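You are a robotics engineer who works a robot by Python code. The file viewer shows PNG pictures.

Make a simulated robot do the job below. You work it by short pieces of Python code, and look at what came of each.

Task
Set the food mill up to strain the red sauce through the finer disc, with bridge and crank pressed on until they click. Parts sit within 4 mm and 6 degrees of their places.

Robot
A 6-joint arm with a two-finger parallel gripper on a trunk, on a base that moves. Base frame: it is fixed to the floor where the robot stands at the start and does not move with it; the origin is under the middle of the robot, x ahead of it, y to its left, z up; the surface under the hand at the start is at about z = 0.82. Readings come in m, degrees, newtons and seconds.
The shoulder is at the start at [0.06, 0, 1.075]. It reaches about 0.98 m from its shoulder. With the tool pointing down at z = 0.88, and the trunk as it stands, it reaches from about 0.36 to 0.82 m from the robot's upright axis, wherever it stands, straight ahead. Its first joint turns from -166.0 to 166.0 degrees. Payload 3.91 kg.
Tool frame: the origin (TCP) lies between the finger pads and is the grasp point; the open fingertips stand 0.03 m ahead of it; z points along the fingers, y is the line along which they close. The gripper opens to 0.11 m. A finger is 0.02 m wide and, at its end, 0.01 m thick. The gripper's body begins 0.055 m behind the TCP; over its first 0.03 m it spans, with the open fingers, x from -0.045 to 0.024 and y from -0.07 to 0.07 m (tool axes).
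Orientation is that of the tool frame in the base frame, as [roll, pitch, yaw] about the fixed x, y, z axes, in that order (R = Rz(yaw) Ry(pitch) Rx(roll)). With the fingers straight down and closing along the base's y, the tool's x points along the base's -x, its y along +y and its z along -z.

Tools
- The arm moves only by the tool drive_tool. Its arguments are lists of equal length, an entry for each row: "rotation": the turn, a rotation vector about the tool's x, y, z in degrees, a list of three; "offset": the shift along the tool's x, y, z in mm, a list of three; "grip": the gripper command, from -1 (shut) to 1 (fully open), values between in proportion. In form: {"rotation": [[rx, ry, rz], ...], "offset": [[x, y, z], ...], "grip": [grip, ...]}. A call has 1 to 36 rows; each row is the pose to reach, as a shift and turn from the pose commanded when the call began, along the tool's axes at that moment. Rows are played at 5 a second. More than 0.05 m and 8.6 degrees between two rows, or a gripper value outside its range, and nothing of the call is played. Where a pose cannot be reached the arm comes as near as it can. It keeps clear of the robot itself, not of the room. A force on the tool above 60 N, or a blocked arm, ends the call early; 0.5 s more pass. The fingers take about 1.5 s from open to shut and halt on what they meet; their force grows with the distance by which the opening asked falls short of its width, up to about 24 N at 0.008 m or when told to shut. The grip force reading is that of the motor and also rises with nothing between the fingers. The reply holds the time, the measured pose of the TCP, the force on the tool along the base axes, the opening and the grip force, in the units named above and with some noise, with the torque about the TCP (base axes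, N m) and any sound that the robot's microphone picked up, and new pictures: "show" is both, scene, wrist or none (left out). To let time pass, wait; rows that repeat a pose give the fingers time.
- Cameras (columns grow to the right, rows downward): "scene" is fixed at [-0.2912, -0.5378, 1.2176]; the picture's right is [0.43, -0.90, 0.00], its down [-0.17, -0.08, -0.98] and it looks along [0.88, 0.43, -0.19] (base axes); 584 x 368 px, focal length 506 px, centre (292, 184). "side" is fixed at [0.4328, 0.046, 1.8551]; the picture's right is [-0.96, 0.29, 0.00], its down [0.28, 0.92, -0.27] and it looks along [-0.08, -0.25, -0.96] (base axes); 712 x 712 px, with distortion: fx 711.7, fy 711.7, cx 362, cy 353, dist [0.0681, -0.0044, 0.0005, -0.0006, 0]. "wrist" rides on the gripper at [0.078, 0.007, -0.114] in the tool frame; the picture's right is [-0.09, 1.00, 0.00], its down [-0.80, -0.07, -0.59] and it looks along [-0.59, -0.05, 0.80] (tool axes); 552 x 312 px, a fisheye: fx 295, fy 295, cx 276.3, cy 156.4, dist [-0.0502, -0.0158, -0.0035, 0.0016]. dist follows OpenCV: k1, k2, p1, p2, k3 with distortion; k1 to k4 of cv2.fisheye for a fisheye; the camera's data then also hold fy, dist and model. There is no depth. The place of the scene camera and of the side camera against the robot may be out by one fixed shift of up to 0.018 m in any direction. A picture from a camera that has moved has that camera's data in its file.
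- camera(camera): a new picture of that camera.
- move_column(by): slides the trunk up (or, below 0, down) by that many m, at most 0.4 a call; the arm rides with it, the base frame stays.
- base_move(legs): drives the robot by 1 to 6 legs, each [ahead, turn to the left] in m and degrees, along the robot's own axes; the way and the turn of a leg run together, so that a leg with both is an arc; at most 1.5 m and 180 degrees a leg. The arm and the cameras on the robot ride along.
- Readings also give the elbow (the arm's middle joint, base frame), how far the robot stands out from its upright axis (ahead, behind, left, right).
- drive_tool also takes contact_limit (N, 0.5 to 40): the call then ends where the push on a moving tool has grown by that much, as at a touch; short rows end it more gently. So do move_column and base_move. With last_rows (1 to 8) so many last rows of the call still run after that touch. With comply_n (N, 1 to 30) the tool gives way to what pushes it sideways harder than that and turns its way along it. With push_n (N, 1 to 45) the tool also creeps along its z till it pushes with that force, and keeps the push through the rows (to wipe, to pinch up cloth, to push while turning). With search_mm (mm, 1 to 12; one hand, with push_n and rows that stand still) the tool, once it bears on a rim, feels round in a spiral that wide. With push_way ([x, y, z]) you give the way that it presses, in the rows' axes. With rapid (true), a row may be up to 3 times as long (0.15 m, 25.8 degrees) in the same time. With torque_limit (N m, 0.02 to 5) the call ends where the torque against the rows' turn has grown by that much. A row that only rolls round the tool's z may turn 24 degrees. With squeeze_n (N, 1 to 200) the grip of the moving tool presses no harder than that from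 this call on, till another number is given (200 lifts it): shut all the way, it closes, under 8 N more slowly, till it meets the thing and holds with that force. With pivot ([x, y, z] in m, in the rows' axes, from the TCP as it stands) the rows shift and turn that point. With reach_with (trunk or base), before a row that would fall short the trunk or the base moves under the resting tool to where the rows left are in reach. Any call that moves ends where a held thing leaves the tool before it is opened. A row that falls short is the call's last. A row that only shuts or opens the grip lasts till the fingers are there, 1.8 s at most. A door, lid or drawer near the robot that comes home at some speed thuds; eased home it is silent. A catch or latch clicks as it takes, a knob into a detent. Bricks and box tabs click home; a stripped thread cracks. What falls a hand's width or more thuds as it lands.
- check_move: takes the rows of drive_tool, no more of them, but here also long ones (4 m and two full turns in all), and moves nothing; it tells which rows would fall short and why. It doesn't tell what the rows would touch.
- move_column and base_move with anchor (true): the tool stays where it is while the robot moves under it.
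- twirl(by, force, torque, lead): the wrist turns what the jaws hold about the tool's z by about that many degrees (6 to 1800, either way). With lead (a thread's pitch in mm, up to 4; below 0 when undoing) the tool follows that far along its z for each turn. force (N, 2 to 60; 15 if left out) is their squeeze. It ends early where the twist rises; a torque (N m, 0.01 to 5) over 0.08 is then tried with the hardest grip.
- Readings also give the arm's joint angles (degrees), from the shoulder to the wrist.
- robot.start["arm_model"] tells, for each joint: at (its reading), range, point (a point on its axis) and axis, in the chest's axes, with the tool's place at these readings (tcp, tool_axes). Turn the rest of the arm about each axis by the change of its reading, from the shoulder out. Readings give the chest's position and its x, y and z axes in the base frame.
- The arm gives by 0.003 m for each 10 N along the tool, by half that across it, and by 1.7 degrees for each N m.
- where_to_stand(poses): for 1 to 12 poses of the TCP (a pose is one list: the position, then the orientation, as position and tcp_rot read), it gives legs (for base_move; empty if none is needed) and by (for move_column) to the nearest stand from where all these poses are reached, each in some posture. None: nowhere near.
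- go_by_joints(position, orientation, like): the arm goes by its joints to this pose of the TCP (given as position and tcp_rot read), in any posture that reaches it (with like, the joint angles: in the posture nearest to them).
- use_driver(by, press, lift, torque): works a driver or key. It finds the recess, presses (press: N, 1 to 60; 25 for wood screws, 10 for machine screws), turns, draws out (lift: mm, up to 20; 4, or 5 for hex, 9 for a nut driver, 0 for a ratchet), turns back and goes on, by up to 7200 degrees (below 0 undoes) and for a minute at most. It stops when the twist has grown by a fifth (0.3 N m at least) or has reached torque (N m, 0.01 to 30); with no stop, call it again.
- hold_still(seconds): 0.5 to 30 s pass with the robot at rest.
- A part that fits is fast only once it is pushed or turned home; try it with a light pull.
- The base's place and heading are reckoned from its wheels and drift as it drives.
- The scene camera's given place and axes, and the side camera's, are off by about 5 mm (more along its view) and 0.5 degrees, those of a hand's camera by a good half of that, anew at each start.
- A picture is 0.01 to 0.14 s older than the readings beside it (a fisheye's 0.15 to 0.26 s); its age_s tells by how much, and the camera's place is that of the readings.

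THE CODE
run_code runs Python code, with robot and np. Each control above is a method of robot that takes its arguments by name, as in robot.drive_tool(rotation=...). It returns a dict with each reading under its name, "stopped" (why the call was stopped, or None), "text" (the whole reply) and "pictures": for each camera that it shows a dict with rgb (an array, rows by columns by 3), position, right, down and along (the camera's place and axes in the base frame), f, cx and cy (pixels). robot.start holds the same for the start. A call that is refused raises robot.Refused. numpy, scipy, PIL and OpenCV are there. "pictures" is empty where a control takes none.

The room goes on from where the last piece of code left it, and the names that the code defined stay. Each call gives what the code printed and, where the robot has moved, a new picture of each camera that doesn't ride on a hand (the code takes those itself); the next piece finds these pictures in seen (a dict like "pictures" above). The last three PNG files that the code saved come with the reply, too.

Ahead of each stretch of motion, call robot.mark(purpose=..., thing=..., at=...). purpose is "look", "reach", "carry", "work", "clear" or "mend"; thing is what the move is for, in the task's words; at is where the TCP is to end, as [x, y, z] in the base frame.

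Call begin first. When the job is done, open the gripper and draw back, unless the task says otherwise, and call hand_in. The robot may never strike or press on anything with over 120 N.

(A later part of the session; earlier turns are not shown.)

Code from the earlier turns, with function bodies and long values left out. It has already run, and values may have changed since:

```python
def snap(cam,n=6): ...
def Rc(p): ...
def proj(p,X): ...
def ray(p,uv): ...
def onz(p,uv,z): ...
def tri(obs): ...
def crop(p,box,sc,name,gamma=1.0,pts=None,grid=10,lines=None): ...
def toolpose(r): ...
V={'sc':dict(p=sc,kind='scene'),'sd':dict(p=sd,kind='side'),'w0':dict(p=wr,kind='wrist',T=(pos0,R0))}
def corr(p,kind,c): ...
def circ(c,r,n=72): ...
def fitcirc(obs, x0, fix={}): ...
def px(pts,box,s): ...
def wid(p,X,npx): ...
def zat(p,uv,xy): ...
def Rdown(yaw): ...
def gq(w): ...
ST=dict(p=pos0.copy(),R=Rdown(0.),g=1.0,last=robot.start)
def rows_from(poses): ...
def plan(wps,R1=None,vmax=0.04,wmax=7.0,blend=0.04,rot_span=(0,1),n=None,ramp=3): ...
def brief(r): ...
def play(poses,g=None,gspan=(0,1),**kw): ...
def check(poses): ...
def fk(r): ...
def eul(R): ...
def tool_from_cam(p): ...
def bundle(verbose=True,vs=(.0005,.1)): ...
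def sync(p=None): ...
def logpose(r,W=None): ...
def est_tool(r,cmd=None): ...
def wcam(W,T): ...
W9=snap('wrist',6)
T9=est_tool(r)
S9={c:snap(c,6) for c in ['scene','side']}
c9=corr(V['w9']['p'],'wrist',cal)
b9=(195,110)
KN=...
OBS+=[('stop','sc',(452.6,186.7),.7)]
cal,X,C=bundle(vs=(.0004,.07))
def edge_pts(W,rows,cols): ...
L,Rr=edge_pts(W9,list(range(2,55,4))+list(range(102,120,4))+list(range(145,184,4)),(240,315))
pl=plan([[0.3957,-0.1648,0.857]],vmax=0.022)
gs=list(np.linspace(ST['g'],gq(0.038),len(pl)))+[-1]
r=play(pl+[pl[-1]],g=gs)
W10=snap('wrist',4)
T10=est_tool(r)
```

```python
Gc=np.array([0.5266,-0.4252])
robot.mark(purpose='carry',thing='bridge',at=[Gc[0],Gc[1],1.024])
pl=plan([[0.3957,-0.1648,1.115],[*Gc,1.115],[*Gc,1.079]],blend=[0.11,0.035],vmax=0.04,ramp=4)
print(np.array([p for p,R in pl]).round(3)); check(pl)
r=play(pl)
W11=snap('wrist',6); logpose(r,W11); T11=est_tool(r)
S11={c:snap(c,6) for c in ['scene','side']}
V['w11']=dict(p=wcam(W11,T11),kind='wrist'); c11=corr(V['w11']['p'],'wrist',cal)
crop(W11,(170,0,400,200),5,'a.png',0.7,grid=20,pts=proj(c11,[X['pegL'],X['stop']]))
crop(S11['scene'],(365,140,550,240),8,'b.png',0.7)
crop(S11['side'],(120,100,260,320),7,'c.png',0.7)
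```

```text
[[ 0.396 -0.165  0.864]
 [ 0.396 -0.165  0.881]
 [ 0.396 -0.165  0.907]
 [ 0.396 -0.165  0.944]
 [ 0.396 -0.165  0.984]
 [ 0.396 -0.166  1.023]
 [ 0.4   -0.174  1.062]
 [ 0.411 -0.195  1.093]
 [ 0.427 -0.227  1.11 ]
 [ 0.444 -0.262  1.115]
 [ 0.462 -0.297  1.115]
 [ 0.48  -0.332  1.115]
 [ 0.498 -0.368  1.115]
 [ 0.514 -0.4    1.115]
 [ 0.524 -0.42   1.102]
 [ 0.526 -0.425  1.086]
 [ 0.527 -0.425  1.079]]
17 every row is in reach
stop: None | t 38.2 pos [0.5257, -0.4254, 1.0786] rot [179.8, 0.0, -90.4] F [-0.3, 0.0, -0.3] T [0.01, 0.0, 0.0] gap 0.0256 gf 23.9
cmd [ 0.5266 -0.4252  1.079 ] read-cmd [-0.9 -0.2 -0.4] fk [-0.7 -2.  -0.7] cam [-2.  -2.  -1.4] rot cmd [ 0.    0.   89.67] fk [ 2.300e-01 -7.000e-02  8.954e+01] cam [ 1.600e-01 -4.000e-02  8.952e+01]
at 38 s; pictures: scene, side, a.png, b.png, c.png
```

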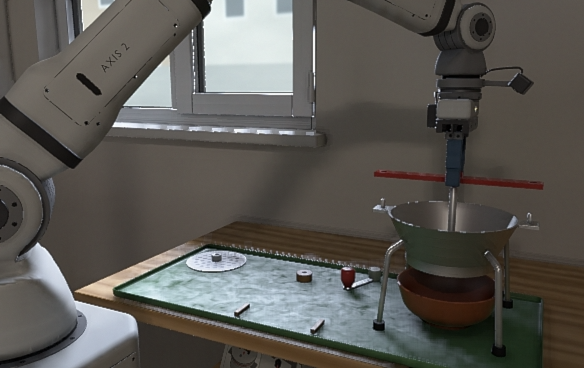

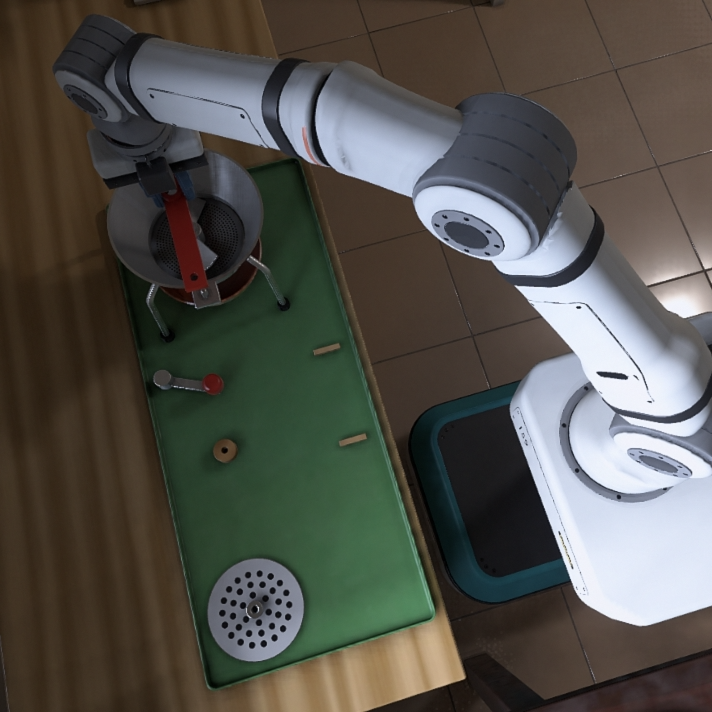

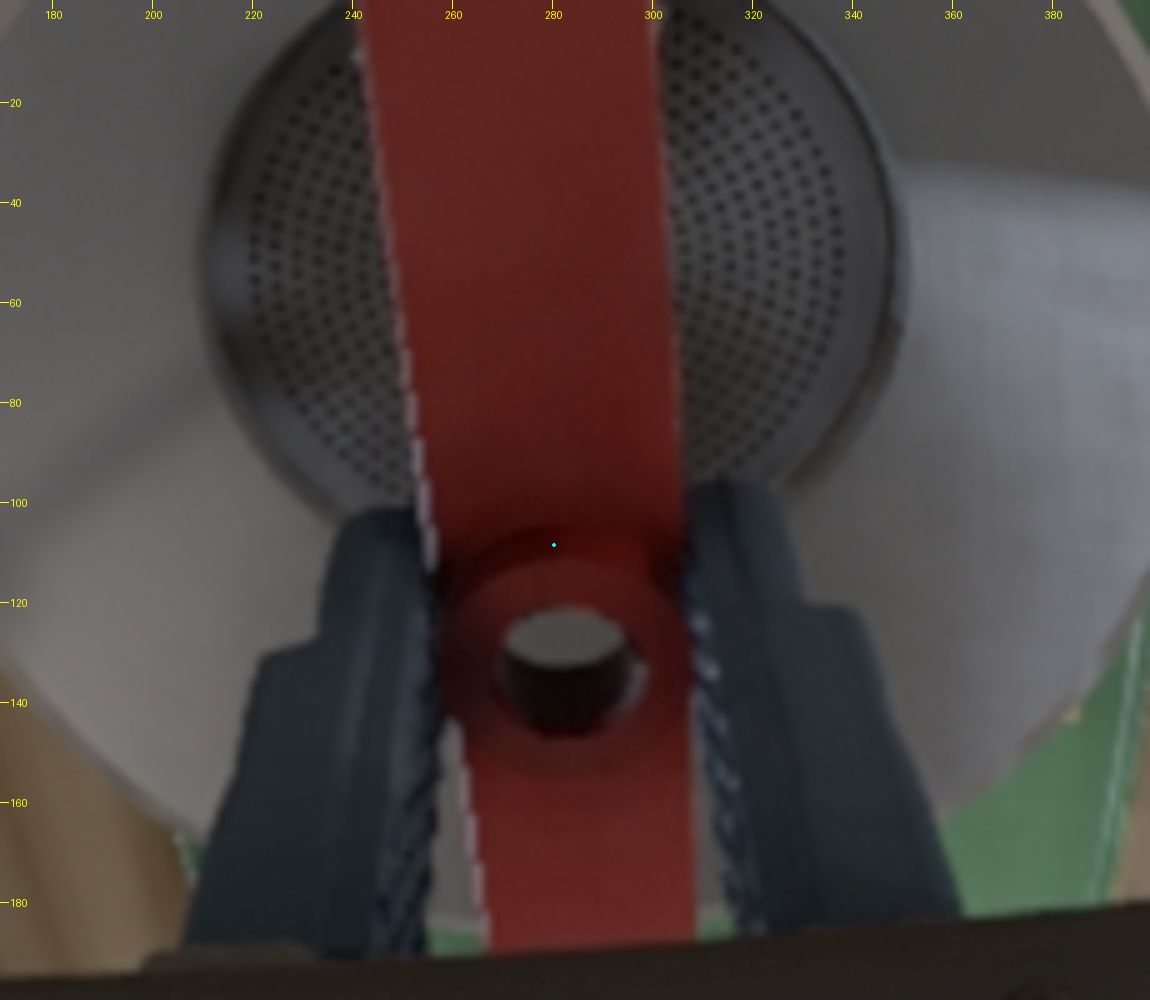

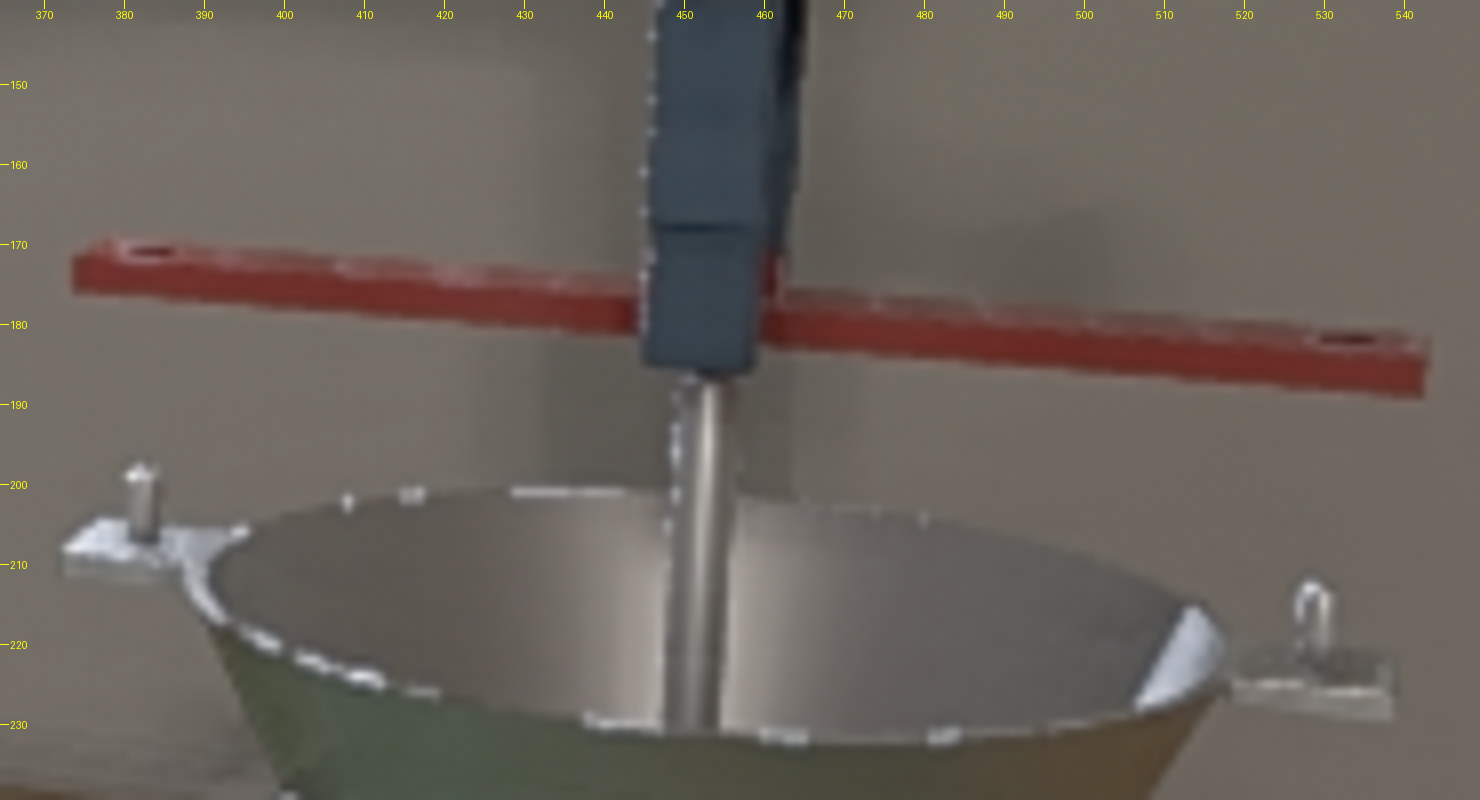

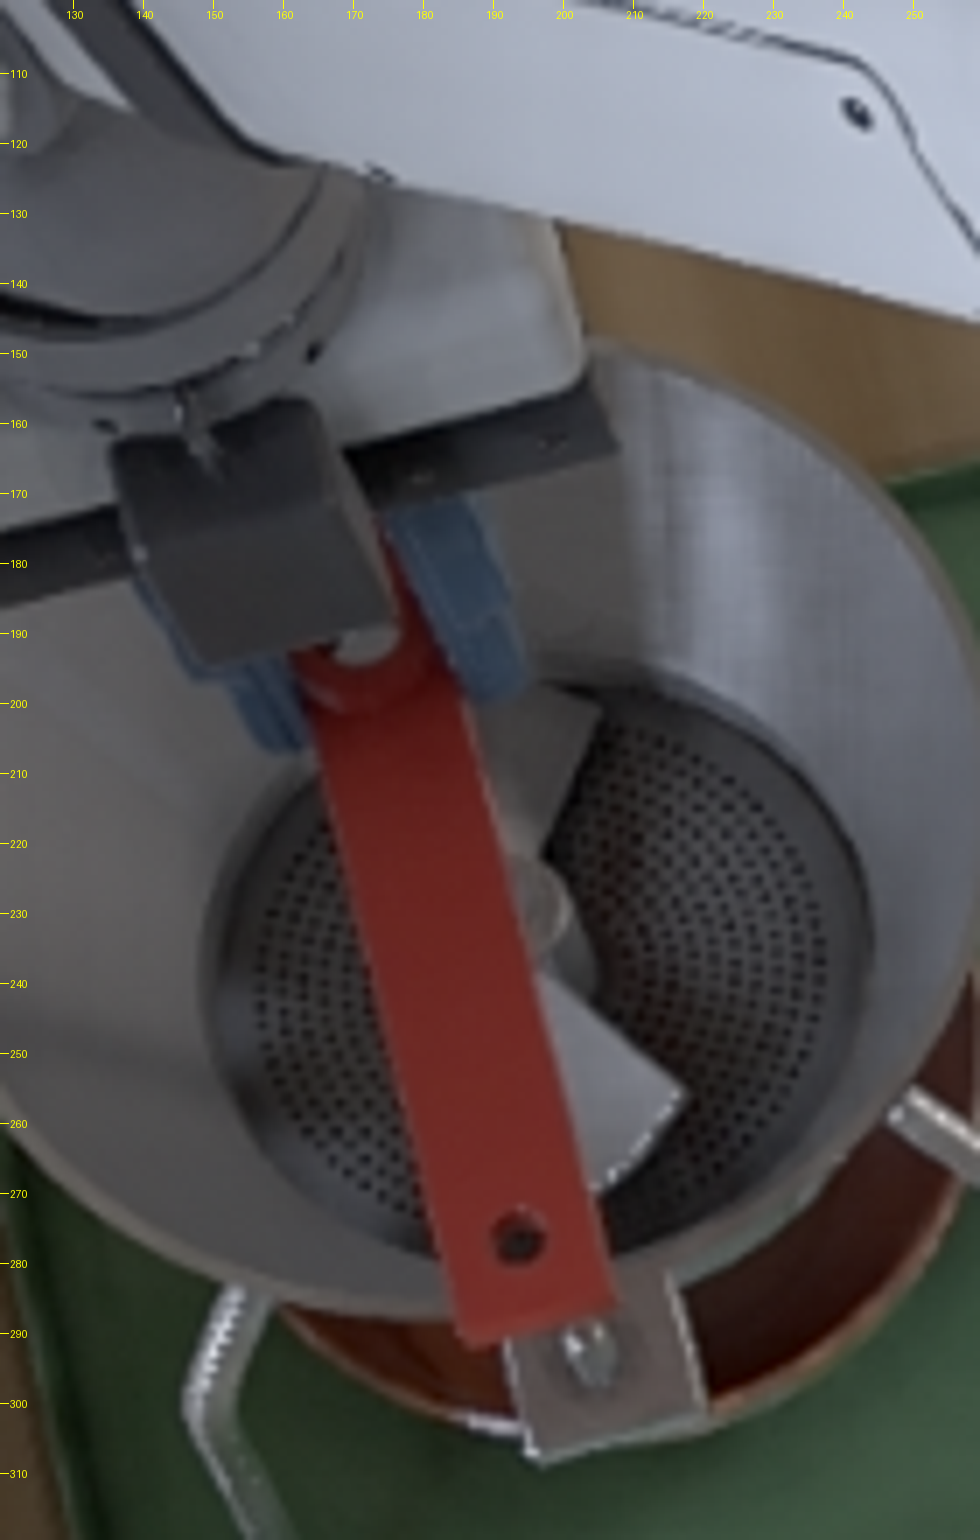

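```python
a,e=tri([(C['sd'],np.array((193.3,275.9))),(C['sc'],np.array((382.9,170.5)))]); print('left hole',a.round(4),e,'peg',X['pegL'].round(4))
a2,e=tri([(C['sd'],np.array((203,290.6))),(C['sc'],np.array((381.8,198.2)))]); print('pegL same cams',a2.round(4),e)
print('right hole',zat(C['sc'],(532.8,181.5),X['pegR']),'peg',zat(C['sc'],(528.5,212.6),X['pegR']),X['pegR'].round(4))
zt=0.8377+(T11[0][2]-T10[0][2]); print('bar top',zt)
c11=corr(V['w11']['p'],'wrist',cal)
L,Rr=edge_pts(W11,list(range(2,95,4))+list(range(160,182,4)),(230,320))
for E in (L,Rr):
    Q=onz(c11,E,zt); k=np.polyfit(Q[:,1]+.426,Q[:,0],1); print('edge x',k[1].round(4),'ang',np.degrees(k[0]).round(2))
print('boss',onz(c11,(282.4,133.3),zt+.0075),'shaft top',X['stop'])
for E in (px([(318,745),(462,1345)],(120,100),7),px([(468,712),(617,1305)],(120,100),7)):
    Q=onz(C['sd'],E,zt); print(Q.round(4),np.degrees(np.arctan2(*(Q[1]-Q[0])[:2])))
rimw=[(c11,px([(0,645),(100,755),(205,842),(965,805),(1075,700),(1148,590),(1110,0),(1148,65)],(170,0),5))]
dw=[(c11,px([(210,260),(240,120),(330,10),(240,385),(335,510),(897,250),(872,115),(790,10),(868,390),(800,480)],(170,0),5))]
print(fitcirc(rimw,(.526,-.426,.998,.0999),{2:.998,3:.0999}),fitcirc(dw,(.526,-.426,.925,.065),{2:.925}))
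crop(S11['side'],(175,255,230,315),16,'c.png',0.7,pts=proj(C['sd'],[[X['pegL'][0],X['pegL'][1],zt]]))
```

```text
left hole [ 0.5271 -0.3131  1.0605] [array([0.3, 0.4]), array([ 0.3, -0.1])] peg [ 0.5266 -0.3129  1.013 ]
pegL same cams [ 0.5263 -0.3127  1.0128] [array([0.1, 0.2]), array([ 0.1, -0.1])]
right hole [ 0.5252 -0.5403  1.0606] peg [ 0.5252 -0.5384  1.0129] [ 0.5252 -0.5388  1.0131]
bar top 1.059205363636555
edge x 0.5392 ang 0.28
edge x 0.513 ang 0.3
boss [[ 0.52641997 -0.4250472   1.06670536]] shaft top [ 0.52696737 -0.42684023  1.04275686]
[[ 0.5394 -0.4115  1.0592]
 [ 0.5406 -0.2976  1.0592]] 0.6213350946370473
[[ 0.5134 -0.4105  1.0592]
 [ 0.5144 -0.2973  1.0592]] 0.4866466797375738
(array([ 0.5254, -0.4265,  0.998 ,  0.0999]), np.float64(1.08)) (array([ 0.5251, -0.4253,  0.925 ,  0.0661]), np.float64(0.66))
at 38 s; pictures: c.png
```

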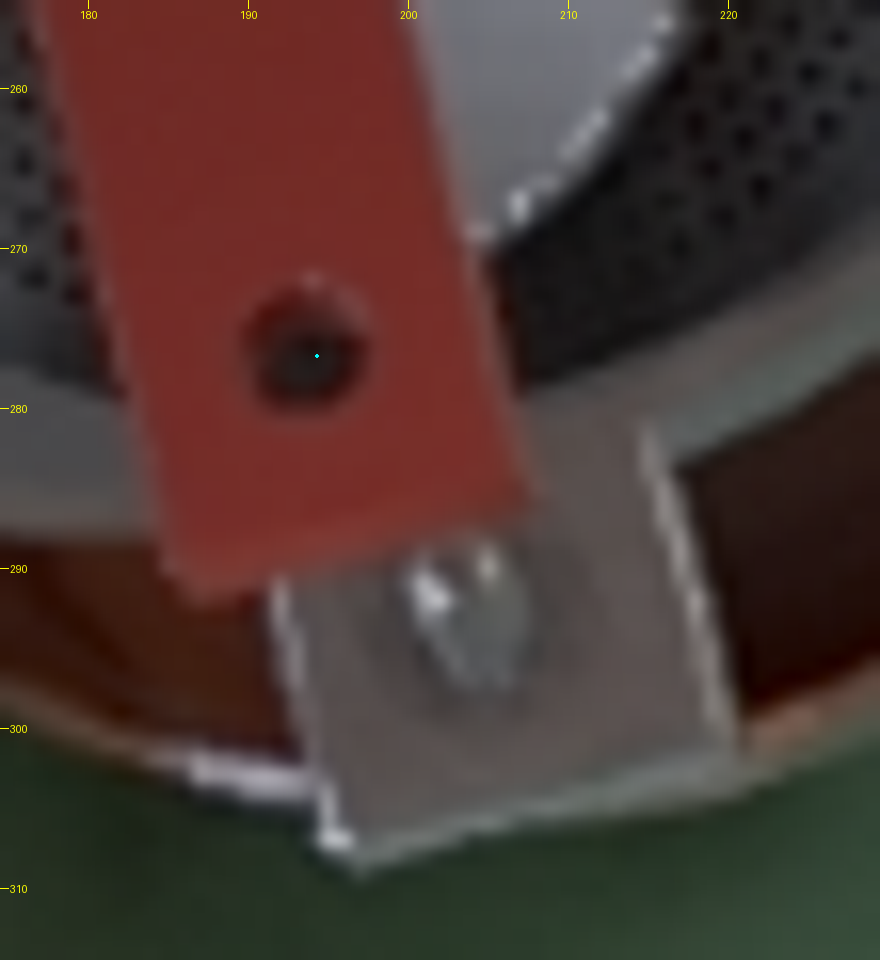

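```python
G2=np.array([0.5262,-0.4246])
robot.mark(purpose='carry',thing='bridge',at=[G2[0],G2[1],1.0246])
zs=np.r_[np.arange(1.076,1.0655,-0.003),np.arange(1.063,1.042,-0.005),np.arange(1.040,1.0215,-0.003)]
def gxy(z): 
    t=np.clip((1.062-z)/0.015,0,1); return Gc*(1-t)+G2*t
pl=[(np.array([*gxy(z),z]),ST['R']) for z in zs]
r=play(pl,contact_limit=5)
if r['stopped']: ST['p'][:2]=gxy(ST['p'][2])
W12=snap('wrist',4); logpose(r,W12)
S12={c:snap(c,6) for c in ['scene','side']}
crop(W12,(170,0,400,200),4,'a.png',0.7,grid=20)
crop(S12['scene'],(365,160,550,240),8,'b.png',0.7)
crop(S12['side'],(120,100,260,320),5,'c.png',0.7)
```

```text
stop: stopped in row 16: the force on the tool changed by as much as was asked; the commanded pose now lies on the row's line, as far along as the tool got | t 42.1 pos [0.5256, -0.4275, 1.0248] rot [179.8, 0.0, -90.4] F [-0.8, -4.7, -1.2] T [-0.04, 0.0, 0.02] gap 0.0256 gf 24.3
  > heard: snap
  > stopped in row 16: the force on the tool changed by as much as was asked; the commanded pose now lies on the row's line, as far along as the tool got
cmd [ 0.5262 -0.4246  1.0248] read-cmd [-0.6 -2.9  0. ] fk [-1.  -3.1 -0.4] cam [-2.5 -3.1 -0.1] rot cmd [ 0.    0.   89.67] fk [2.000e-01 3.000e-02 8.959e+01] cam [ 2.000e-01 -2.000e-02  8.953e+01]
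at 42 s; pictures: scene, side, a.png, b.png, c.png
```

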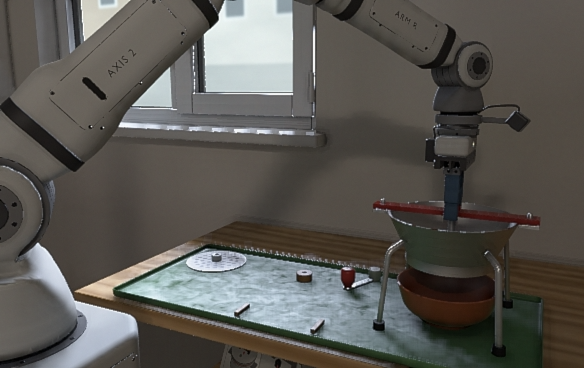

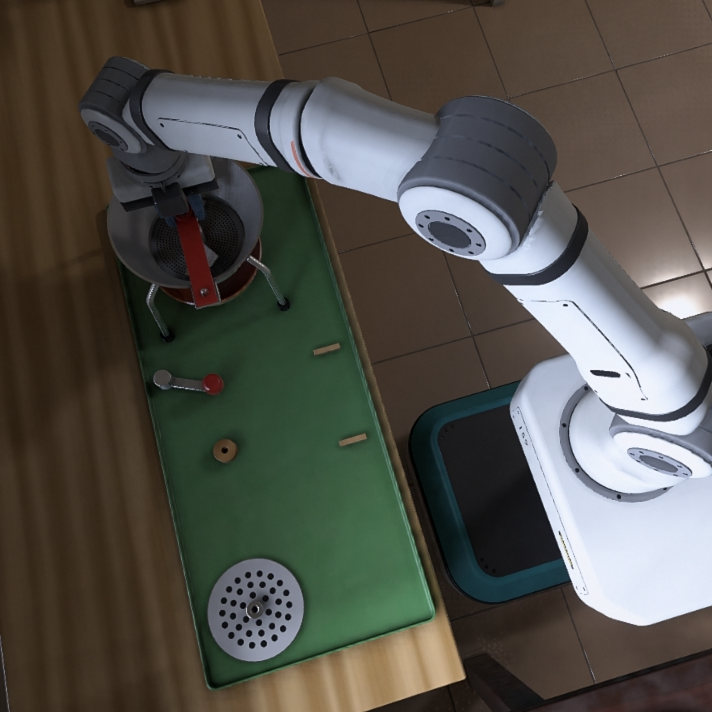

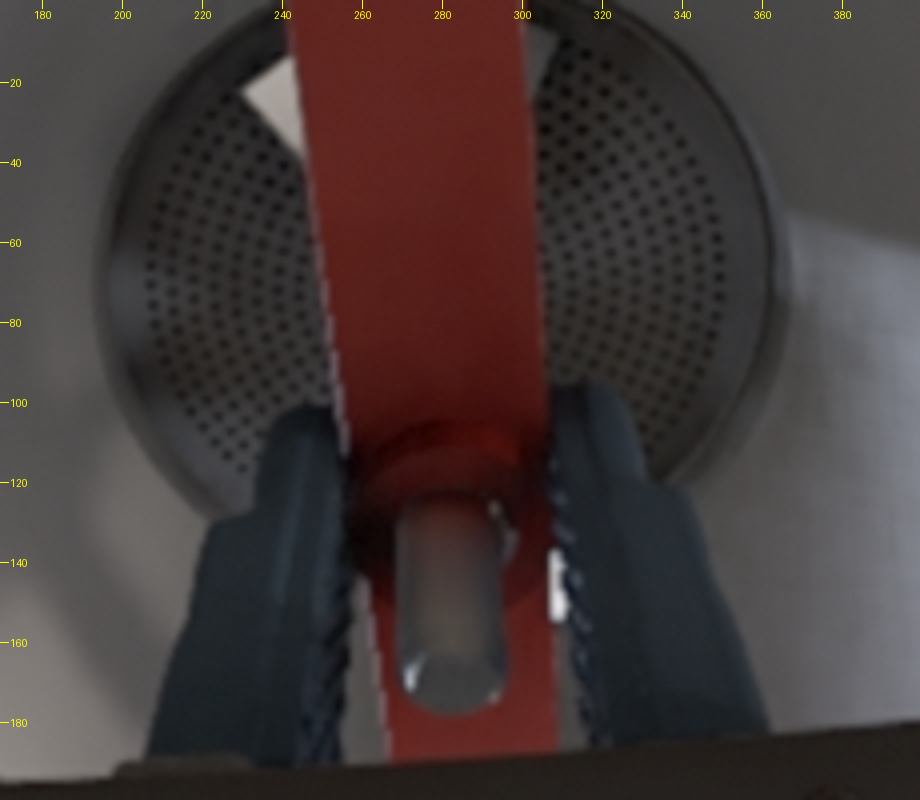

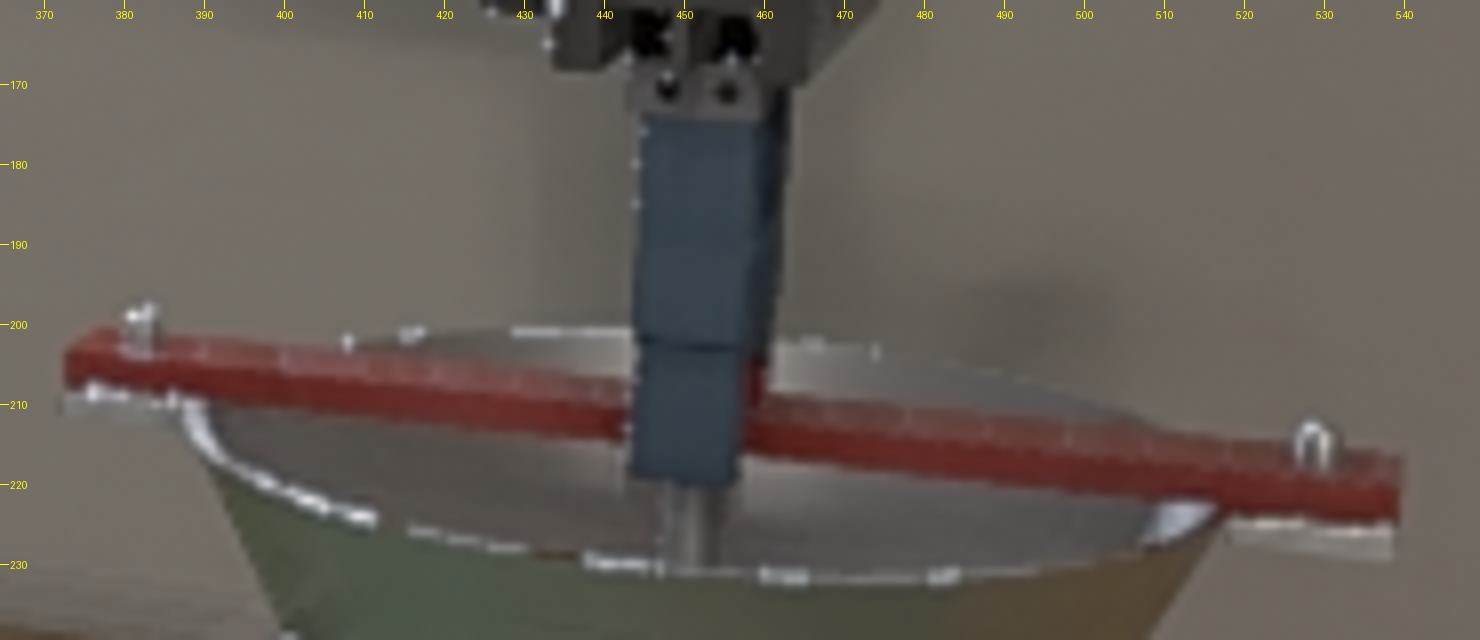

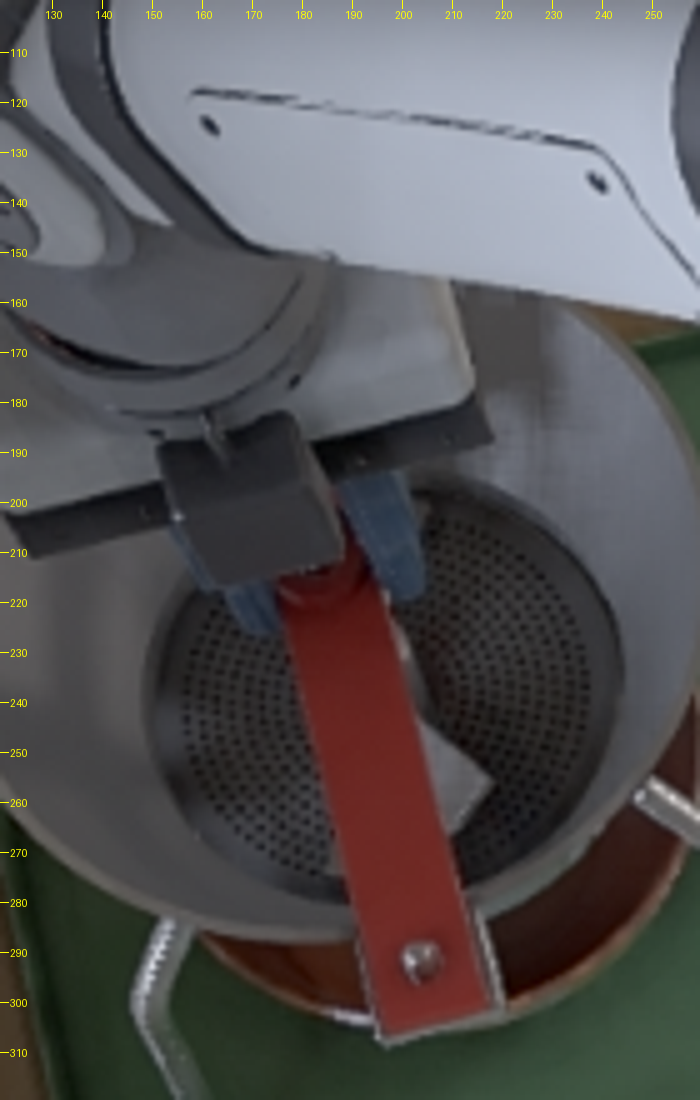

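```python
p0=ST['p'].copy()+[0,-0.0007,0]; R=ST['R']
robot.mark(purpose='work',thing='bridge',at=(p0+[0,0,-0.001]).tolist())
r=play([(p0+[0,0,-d],R) for d in (0.002,0.004,0.004,0.004)])
r=play([(p0+[0,0,d],R) for d in (-0.001,0.0013,0.0013,0.0013)])
S13=snap('scene',4); crop(S13,(365,160,550,240),8,'b.png',0.7); logpose(r)
```

```text
stop: None | t 42.9 pos [0.5256, -0.4275, 1.0248] rot [179.8, 0.0, -90.4] F [-0.9, -4.5, 5.4] T [0.02, 0.03, -0.01] gap 0.0256 gf 23.7
  > mean force: [-1.35, -4.09, 5.2]
stop: None | t 43.8 pos [0.5256, -0.4275, 1.0248] rot [179.8, 0.0, -90.4] F [-2.1, -1.1, -3.4] T [-0.06, -0.08, 0.01] gap 0.0256 gf 23.7
  > mean force: [-2.9, -1.24, -3.05]
cmd [ 0.5262 -0.4253  1.0261] read-cmd [-0.6 -2.2 -1.3] fk [-0.7 -2.1 -2.1] cam [-2.4 -2.5 -1.4] rot cmd [ 0.    0.   89.67] fk [ 0.21 -0.09 89.54] cam [ 2.300e-01 -5.000e-02  8.954e+01]
at 44 s; pictures: scene, side, b.png
```

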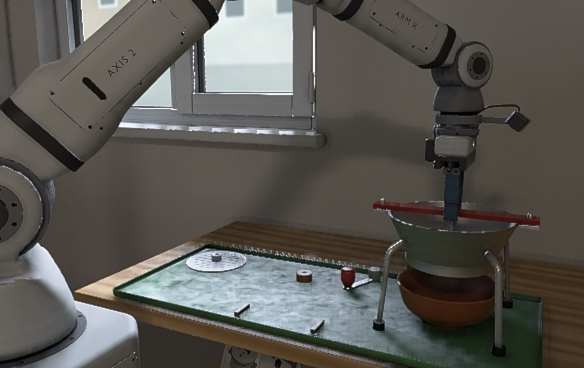

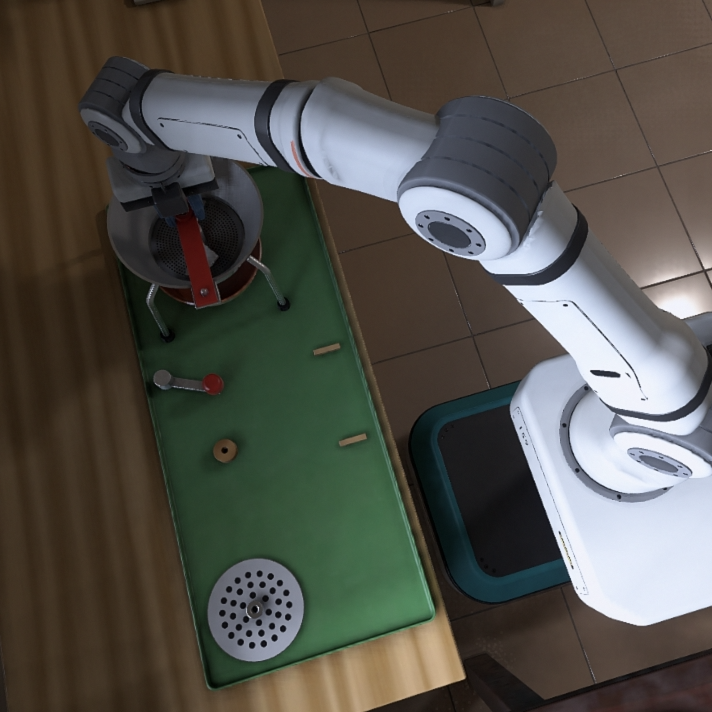

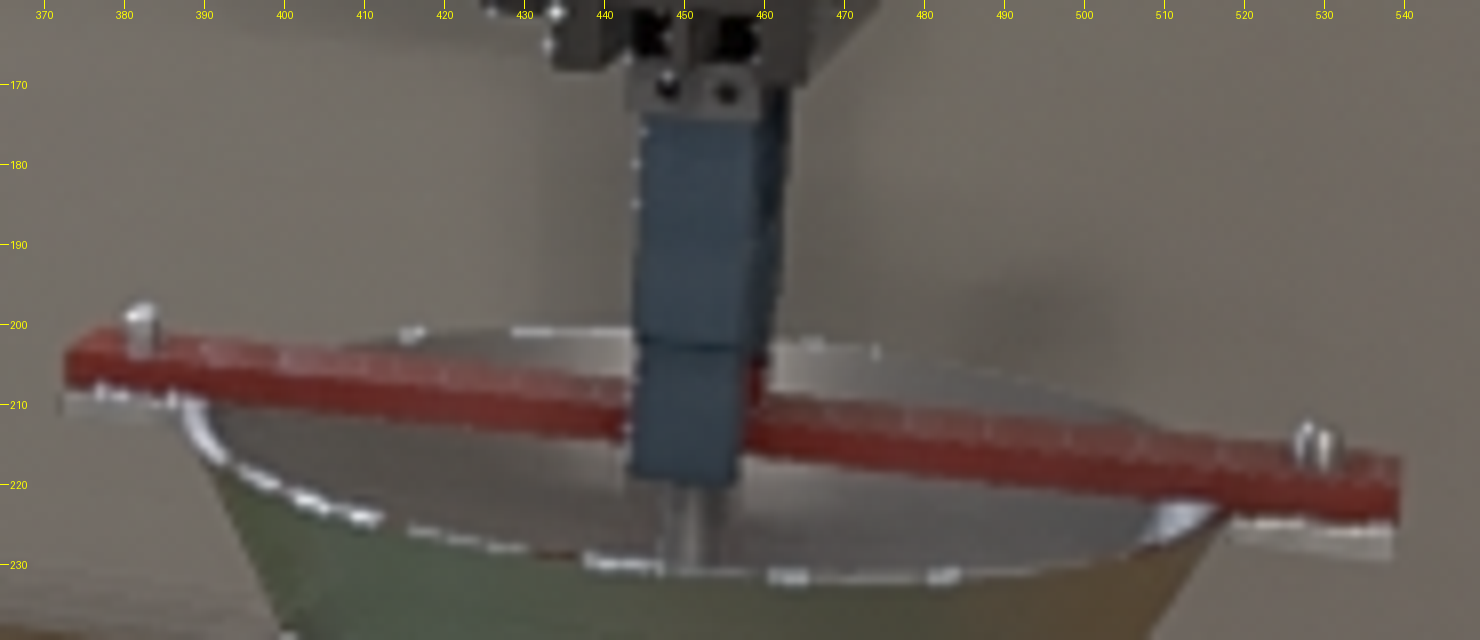

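```python
knee,e=tri([(C['sd'],np.array((149.3,299.5))),(C['w5'],np.array((57,169.5)))]); print('knee',knee,e)
robot.mark(purpose='clear',thing='bridge',at=p0.tolist())
r=play([(ST['p'].copy(),ST['R'])],g=gq(0.042))
CH=np.array([0.6337,-0.2707])
robot.mark(purpose='reach',thing='crank',at=[CH[0],CH[1],0.86])
pl=plan([[*ST['p'][:2],1.12],[CH[0],CH[1],1.11],[*CH,0.925]],R1=Rdown(115),blend=[0.035,0.07],vmax=0.036,rot_span=(0.12,0.6))
print(np.array([np.r_[p,eul(R)[2]] for p,R in pl]).round(3)); check(pl)
# clearance of a box model of the hand against the mill
def boxpts(lo,hi,n=7): return np.array(np.meshgrid(*[np.linspace(a,b,n) for a,b in zip(lo,hi)])).reshape(3,-1).T
HAND=np.r_[boxpts([-.01,.02,-.055],[.01,.036,.03]),boxpts([-.01,-.036,-.055],[.01,-.02,.03]),boxpts([-.025,-.064,-.105],[.025,.064,-.055],13),boxpts([-.047,-.02,-.11],[-.02,.02,-.055]),boxpts([.06,-.012,-.15],[.112,.025,-.098]),boxpts([.03,-.005,-.15],[.07,.015,-.115]),
 np.concatenate([circ([0,0,z],.045,24) for z in np.arange(-.18,-.1,.01)]),np.concatenate([circ([0,0,z],.065,24) for z in np.arange(-.25,-.16,.01)])]
mc=np.array([.526,-.426])
MILL=np.r_[np.concatenate([circ([*mc,z],.0744+(z-.9375)*.42,120) for z in np.arange(.918,1.0,.005)]),np.linspace(X['f3'],knee,40),np.linspace(knee,[*(mc+(knee[:2]-mc)*.74),.958],12),boxpts([.511,-.33,.993],[.542,-.298,1.013]),np.linspace([*mc,1.0],[*mc,1.043],10),np.concatenate([circ([*mc,z],.085,90) for z in(.87,.885)])]
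from scipy.spatial import cKDTree
KD=cKDTree(MILL)
def clr(p,R): return KD.query(p+HAND@R.T)[0].min()
print([round(clr(p,R)*1000) for p,R in pl],[round(clr(np.array([*CH,z]),Rdown(115))*1000) for z in (.91,.89,.875,.86)])
```

```text
knee [ 0.60545813 -0.34832374  0.94725166] [array([-0.4,  0.4]), array([-0.5, -0.5])]
stop: None | t 44.6 pos [0.5261, -0.4254, 1.0269] rot [179.8, 0.0, -90.4] F [-0.2, -0.9, 0.3] T [0.02, 0.02, 0.06] gap 0.0416 gf 0.0
  > mean force: [-1.05, -0.93, -1.17]
[[  0.526  -0.425   1.034  89.67 ]
 [  0.526  -0.425   1.054  89.67 ]
 [  0.526  -0.425   1.085  90.57 ]
 [  0.534  -0.414   1.114  94.83 ]
 [  0.554  -0.386   1.117  99.08 ]
 [  0.573  -0.358   1.116 103.34 ]
 [  0.593  -0.329   1.114 107.6  ]
 [  0.612  -0.302   1.107 111.85 ]
 [  0.627  -0.28    1.085 115.   ]
 [  0.633  -0.271   1.053 115.   ]
 [  0.634  -0.271   1.018 115.   ]
 [  0.634  -0.271   0.984 115.   ]
 [  0.634  -0.271   0.953 115.   ]
 [  0.634  -0.271   0.933 115.   ]
 [  0.634  -0.271   0.925 115.   ]]
15 every row is in reach
[20, 20, 23, 43, 51, 68, 72, 72, 65, 58, 54, 40, 24, 22, 22] [22, 22, 27, 32]
at 45 s; pictures: scene, side
```

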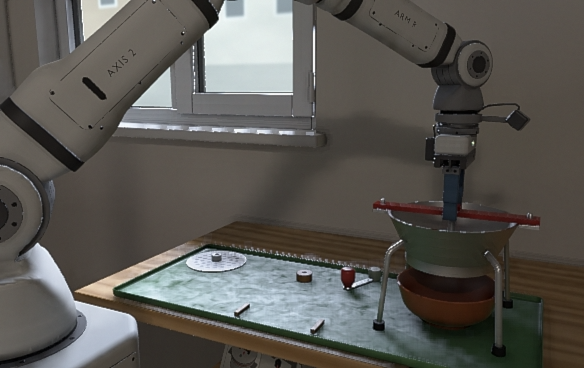

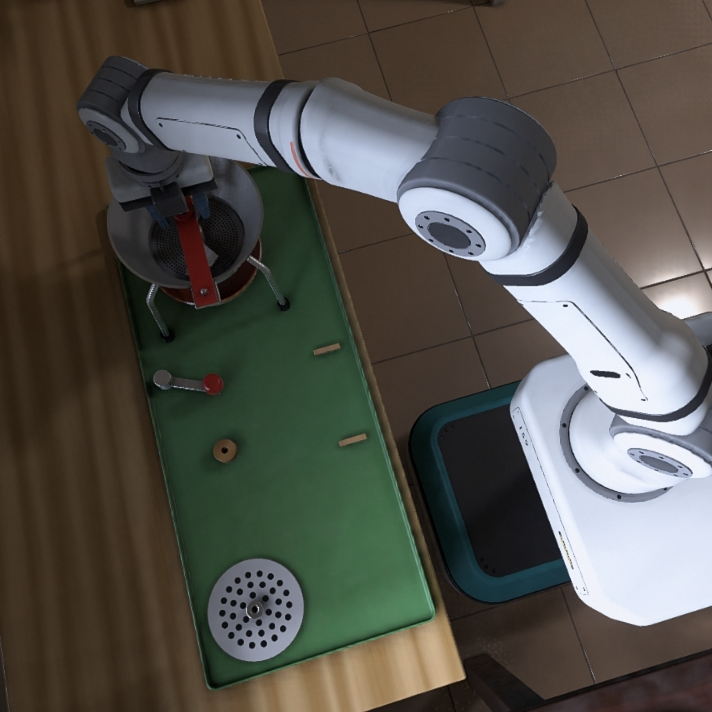

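```python
r=play(pl)
W14=snap('wrist',6); logpose(r,W14); T14=est_tool(r)
S14={c:snap(c,6) for c in ['scene','side']}
V['w14']=dict(p=wcam(W14,T14),kind='wrist'); c14=corr(V['w14']['p'],'wrist',cal)
crop(W14,(200,0,430,200),5,'a.png',0.7,grid=20,pts=proj(c14,[X['chub'],X['knob']]))
crop(S14['scene'],(325,130,550,300),6,'b.png',0.7)
crop(S14['side'],(120,120,260,320),6,'c.png',0.7)
```

```text
stop: None | t 48.1 pos [0.6347, -0.2734, 0.9258] rot [179.8, -0.1, -65.0] F [-1.0, 0.1, -0.3] T [-0.01, -0.02, 0.01] gap 0.0416 gf 0.0
cmd [ 0.6337 -0.2707  0.925 ] read-cmd [ 1.  -2.7  0.8] fk [-0.  -2.5 -0.5] cam [-1.8 -2.8 -0.7] rot cmd [  0.   0. 115.] fk [ 2.6000e-01 -6.0000e-02  1.1512e+02] cam [ 3.0000e-01 -1.0000e-02  1.1506e+02]
at 48 s; pictures: scene, side, a.png, b.png, c.png
```

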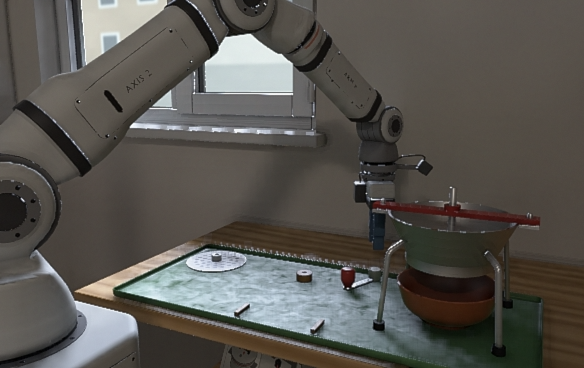

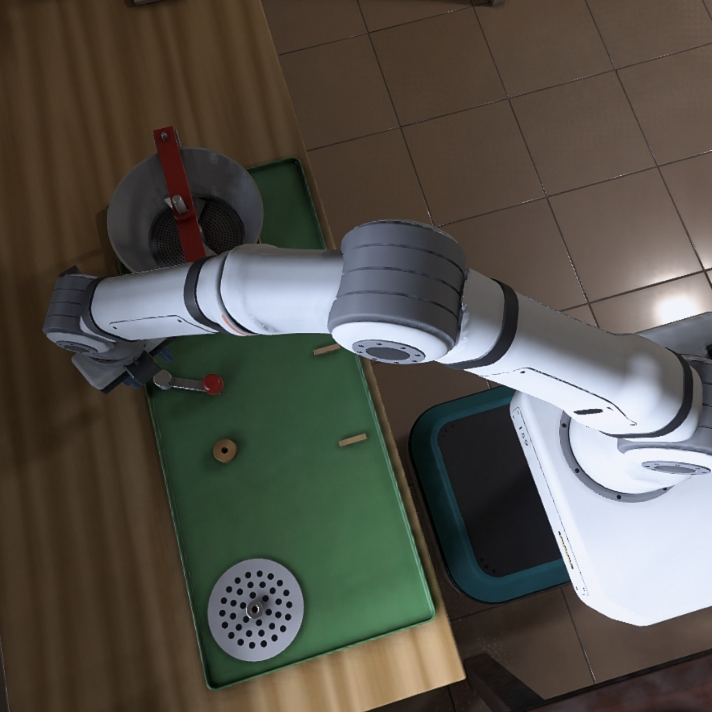

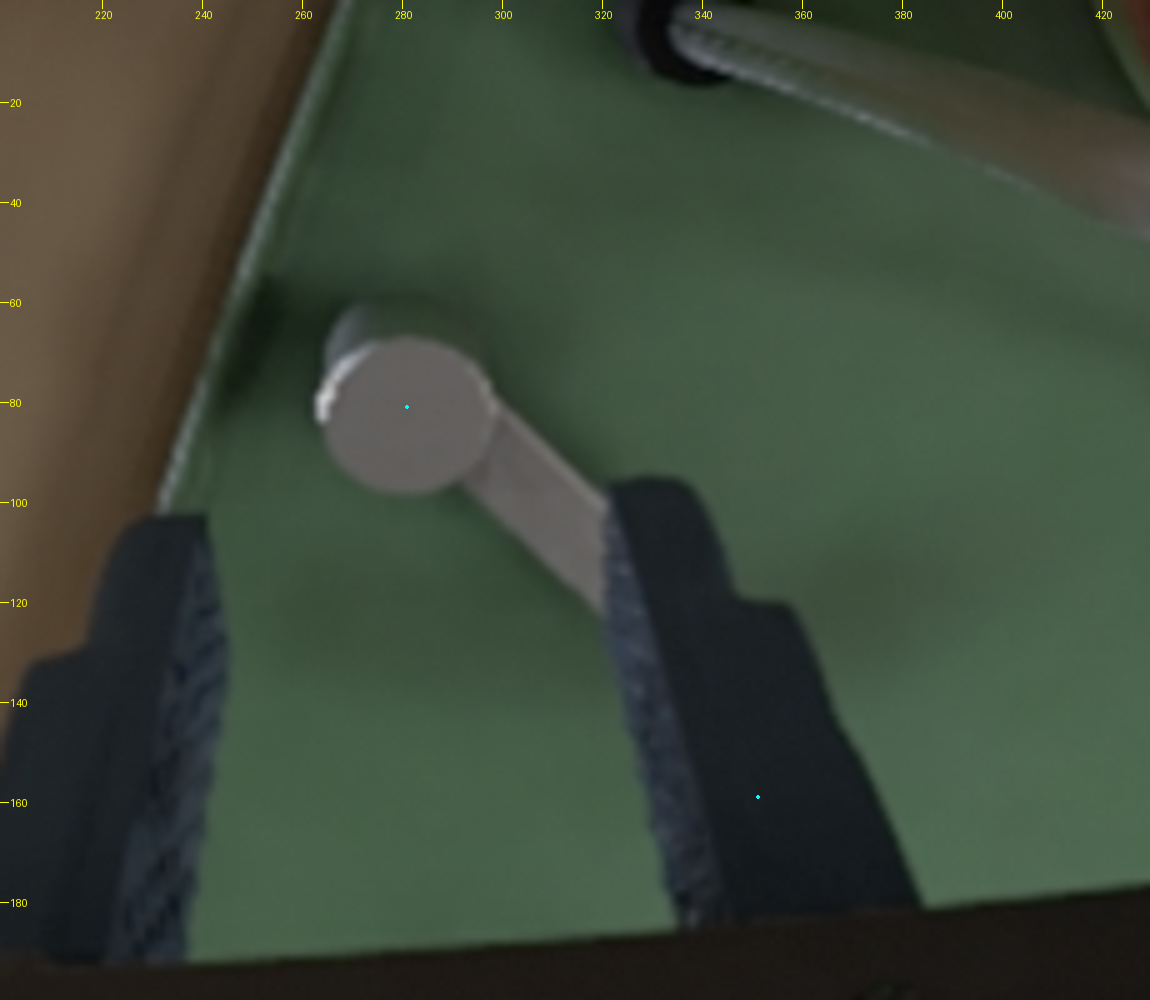

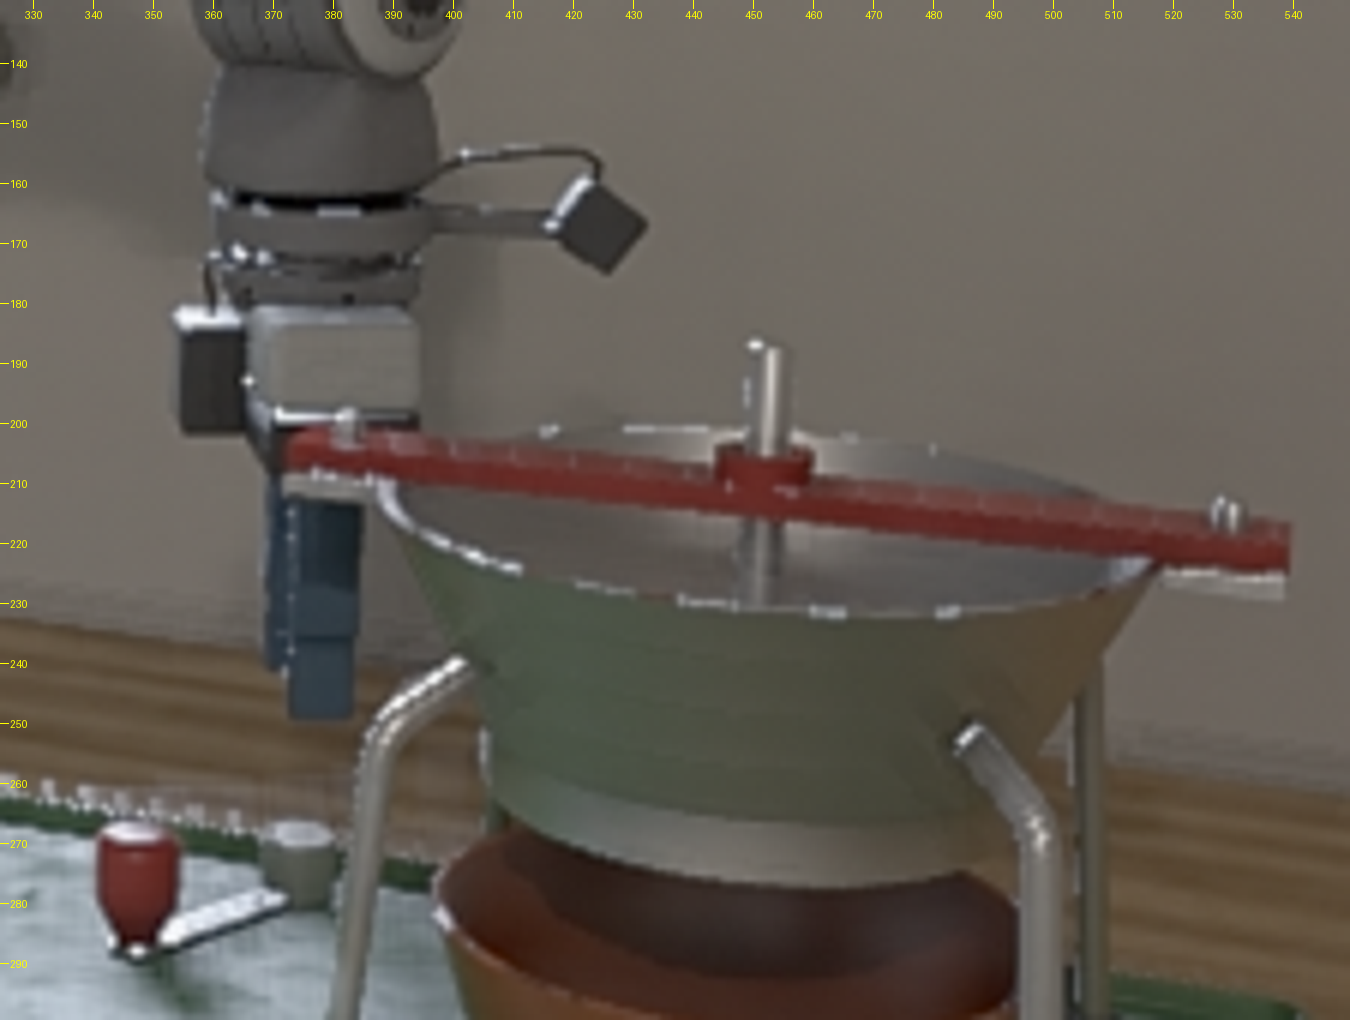

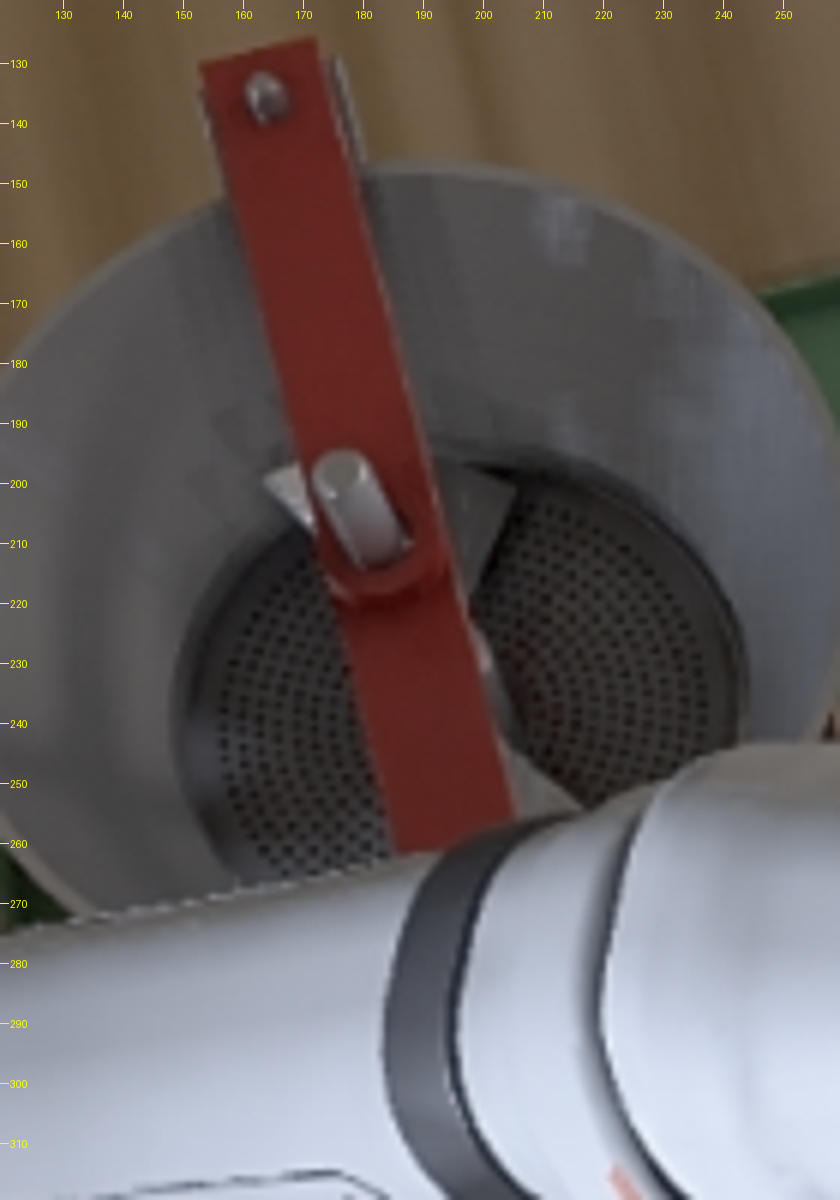

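```python
OFF=np.array([0,-0.0025,0])
def est_tool(r,cmd=None):
    b,Rb=fk(r); cmd=ST['p'] if cmd is None else cmd
    return .5*(cmd+OFF)+.5*b,Rb
T14=est_tool(r); V['w14']=dict(p=wcam(W14,T14),kind='wrist')
OBS+=[('chub','w14',(280.9,82.2),.4),('stop2','sd',(176.2,197.8),.5),('stop2','sc',(452.7,186.7),.5),
('rimp','w14',(249.5,48),30)]
OBS.pop()
cal,X,C=bundle(vs=(.0004,.07),verbose=False); print(X['chub'].round(4),X['stop2'].round(4),T14[0].round(4))
for z in (.825,.83,.835,.84):
    print(z,onz(C['w14'],[(232,100),(249,50),(267.5,0)],z)[:,0].round(4),onz(C['sd'],[(146,375),(152,410),(164,470)],z)[:,0].round(4),onz(C['w5'],[(180,139.5),(260,135.3),(100,149)],z)[:,0].round(4))
for z in (.824,.827,.83):
    print('arm',z,onz(C['w14'],[(299,79),(320,98),(292,96),(319,121)],z)[:,:2].round(4).tolist(),onz(C['sd'],[(174,376.8),(200,380.3),(173,385.5),(200,389.6)],z)[:,:2].round(4).tolist())
print(zat(C['sc'],(369,279),[.622,-.267]),zat(C['sc'],(374,280.3),X['chub']))
crop(S14['side'],(130,345,230,415),12,'a.png',0.6)
crop(S14['scene'],(335,255,395,300),18,'b.png',0.7)
```

```text
[ 0.6331 -0.272   0.8445] [ 0.5259 -0.4273  1.043 ] [ 0.6337 -0.2732  0.9247]
0.825 [0.6617 0.6617 0.6618] [0.658  0.6605 0.662 ] [0.6642 0.6676 0.6659]
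0.83 [0.6618 0.6617 0.6618] [0.6569 0.6593 0.6609] [0.6611 0.6645 0.6628]
0.835 [0.6618 0.6618 0.6619] [0.6557 0.6582 0.6597] [0.6581 0.6614 0.6597]
0.84 [0.6619 0.6618 0.6619] [0.6546 0.657  0.6586] [0.655  0.6582 0.6566]
arm 0.824 [[0.6176, -0.2719], [0.5954, -0.2626], [0.6173, -0.2561], [0.5873, -0.2426]] [[0.6199, -0.2745], [0.5849, -0.2585], [0.6241, -0.2621], [0.5881, -0.2449]]
arm 0.827 [[0.6182, -0.2729], [0.5963, -0.2638], [0.6179, -0.2574], [0.5883, -0.2441]] [[0.6194, -0.2736], [0.5845, -0.2576], [0.6236, -0.2612], [0.5876, -0.2441]]
arm 0.83 [[0.6189, -0.2739], [0.5973, -0.2649], [0.6185, -0.2586], [0.5894, -0.2455]] [[0.6188, -0.2726], [0.584, -0.2568], [0.623, -0.2603], [0.5871, -0.2432]]
[ 0.6217 -0.2659  0.825 ] [ 0.6333 -0.2728  0.8192]
at 48 s; pictures: a.png, b.png
```

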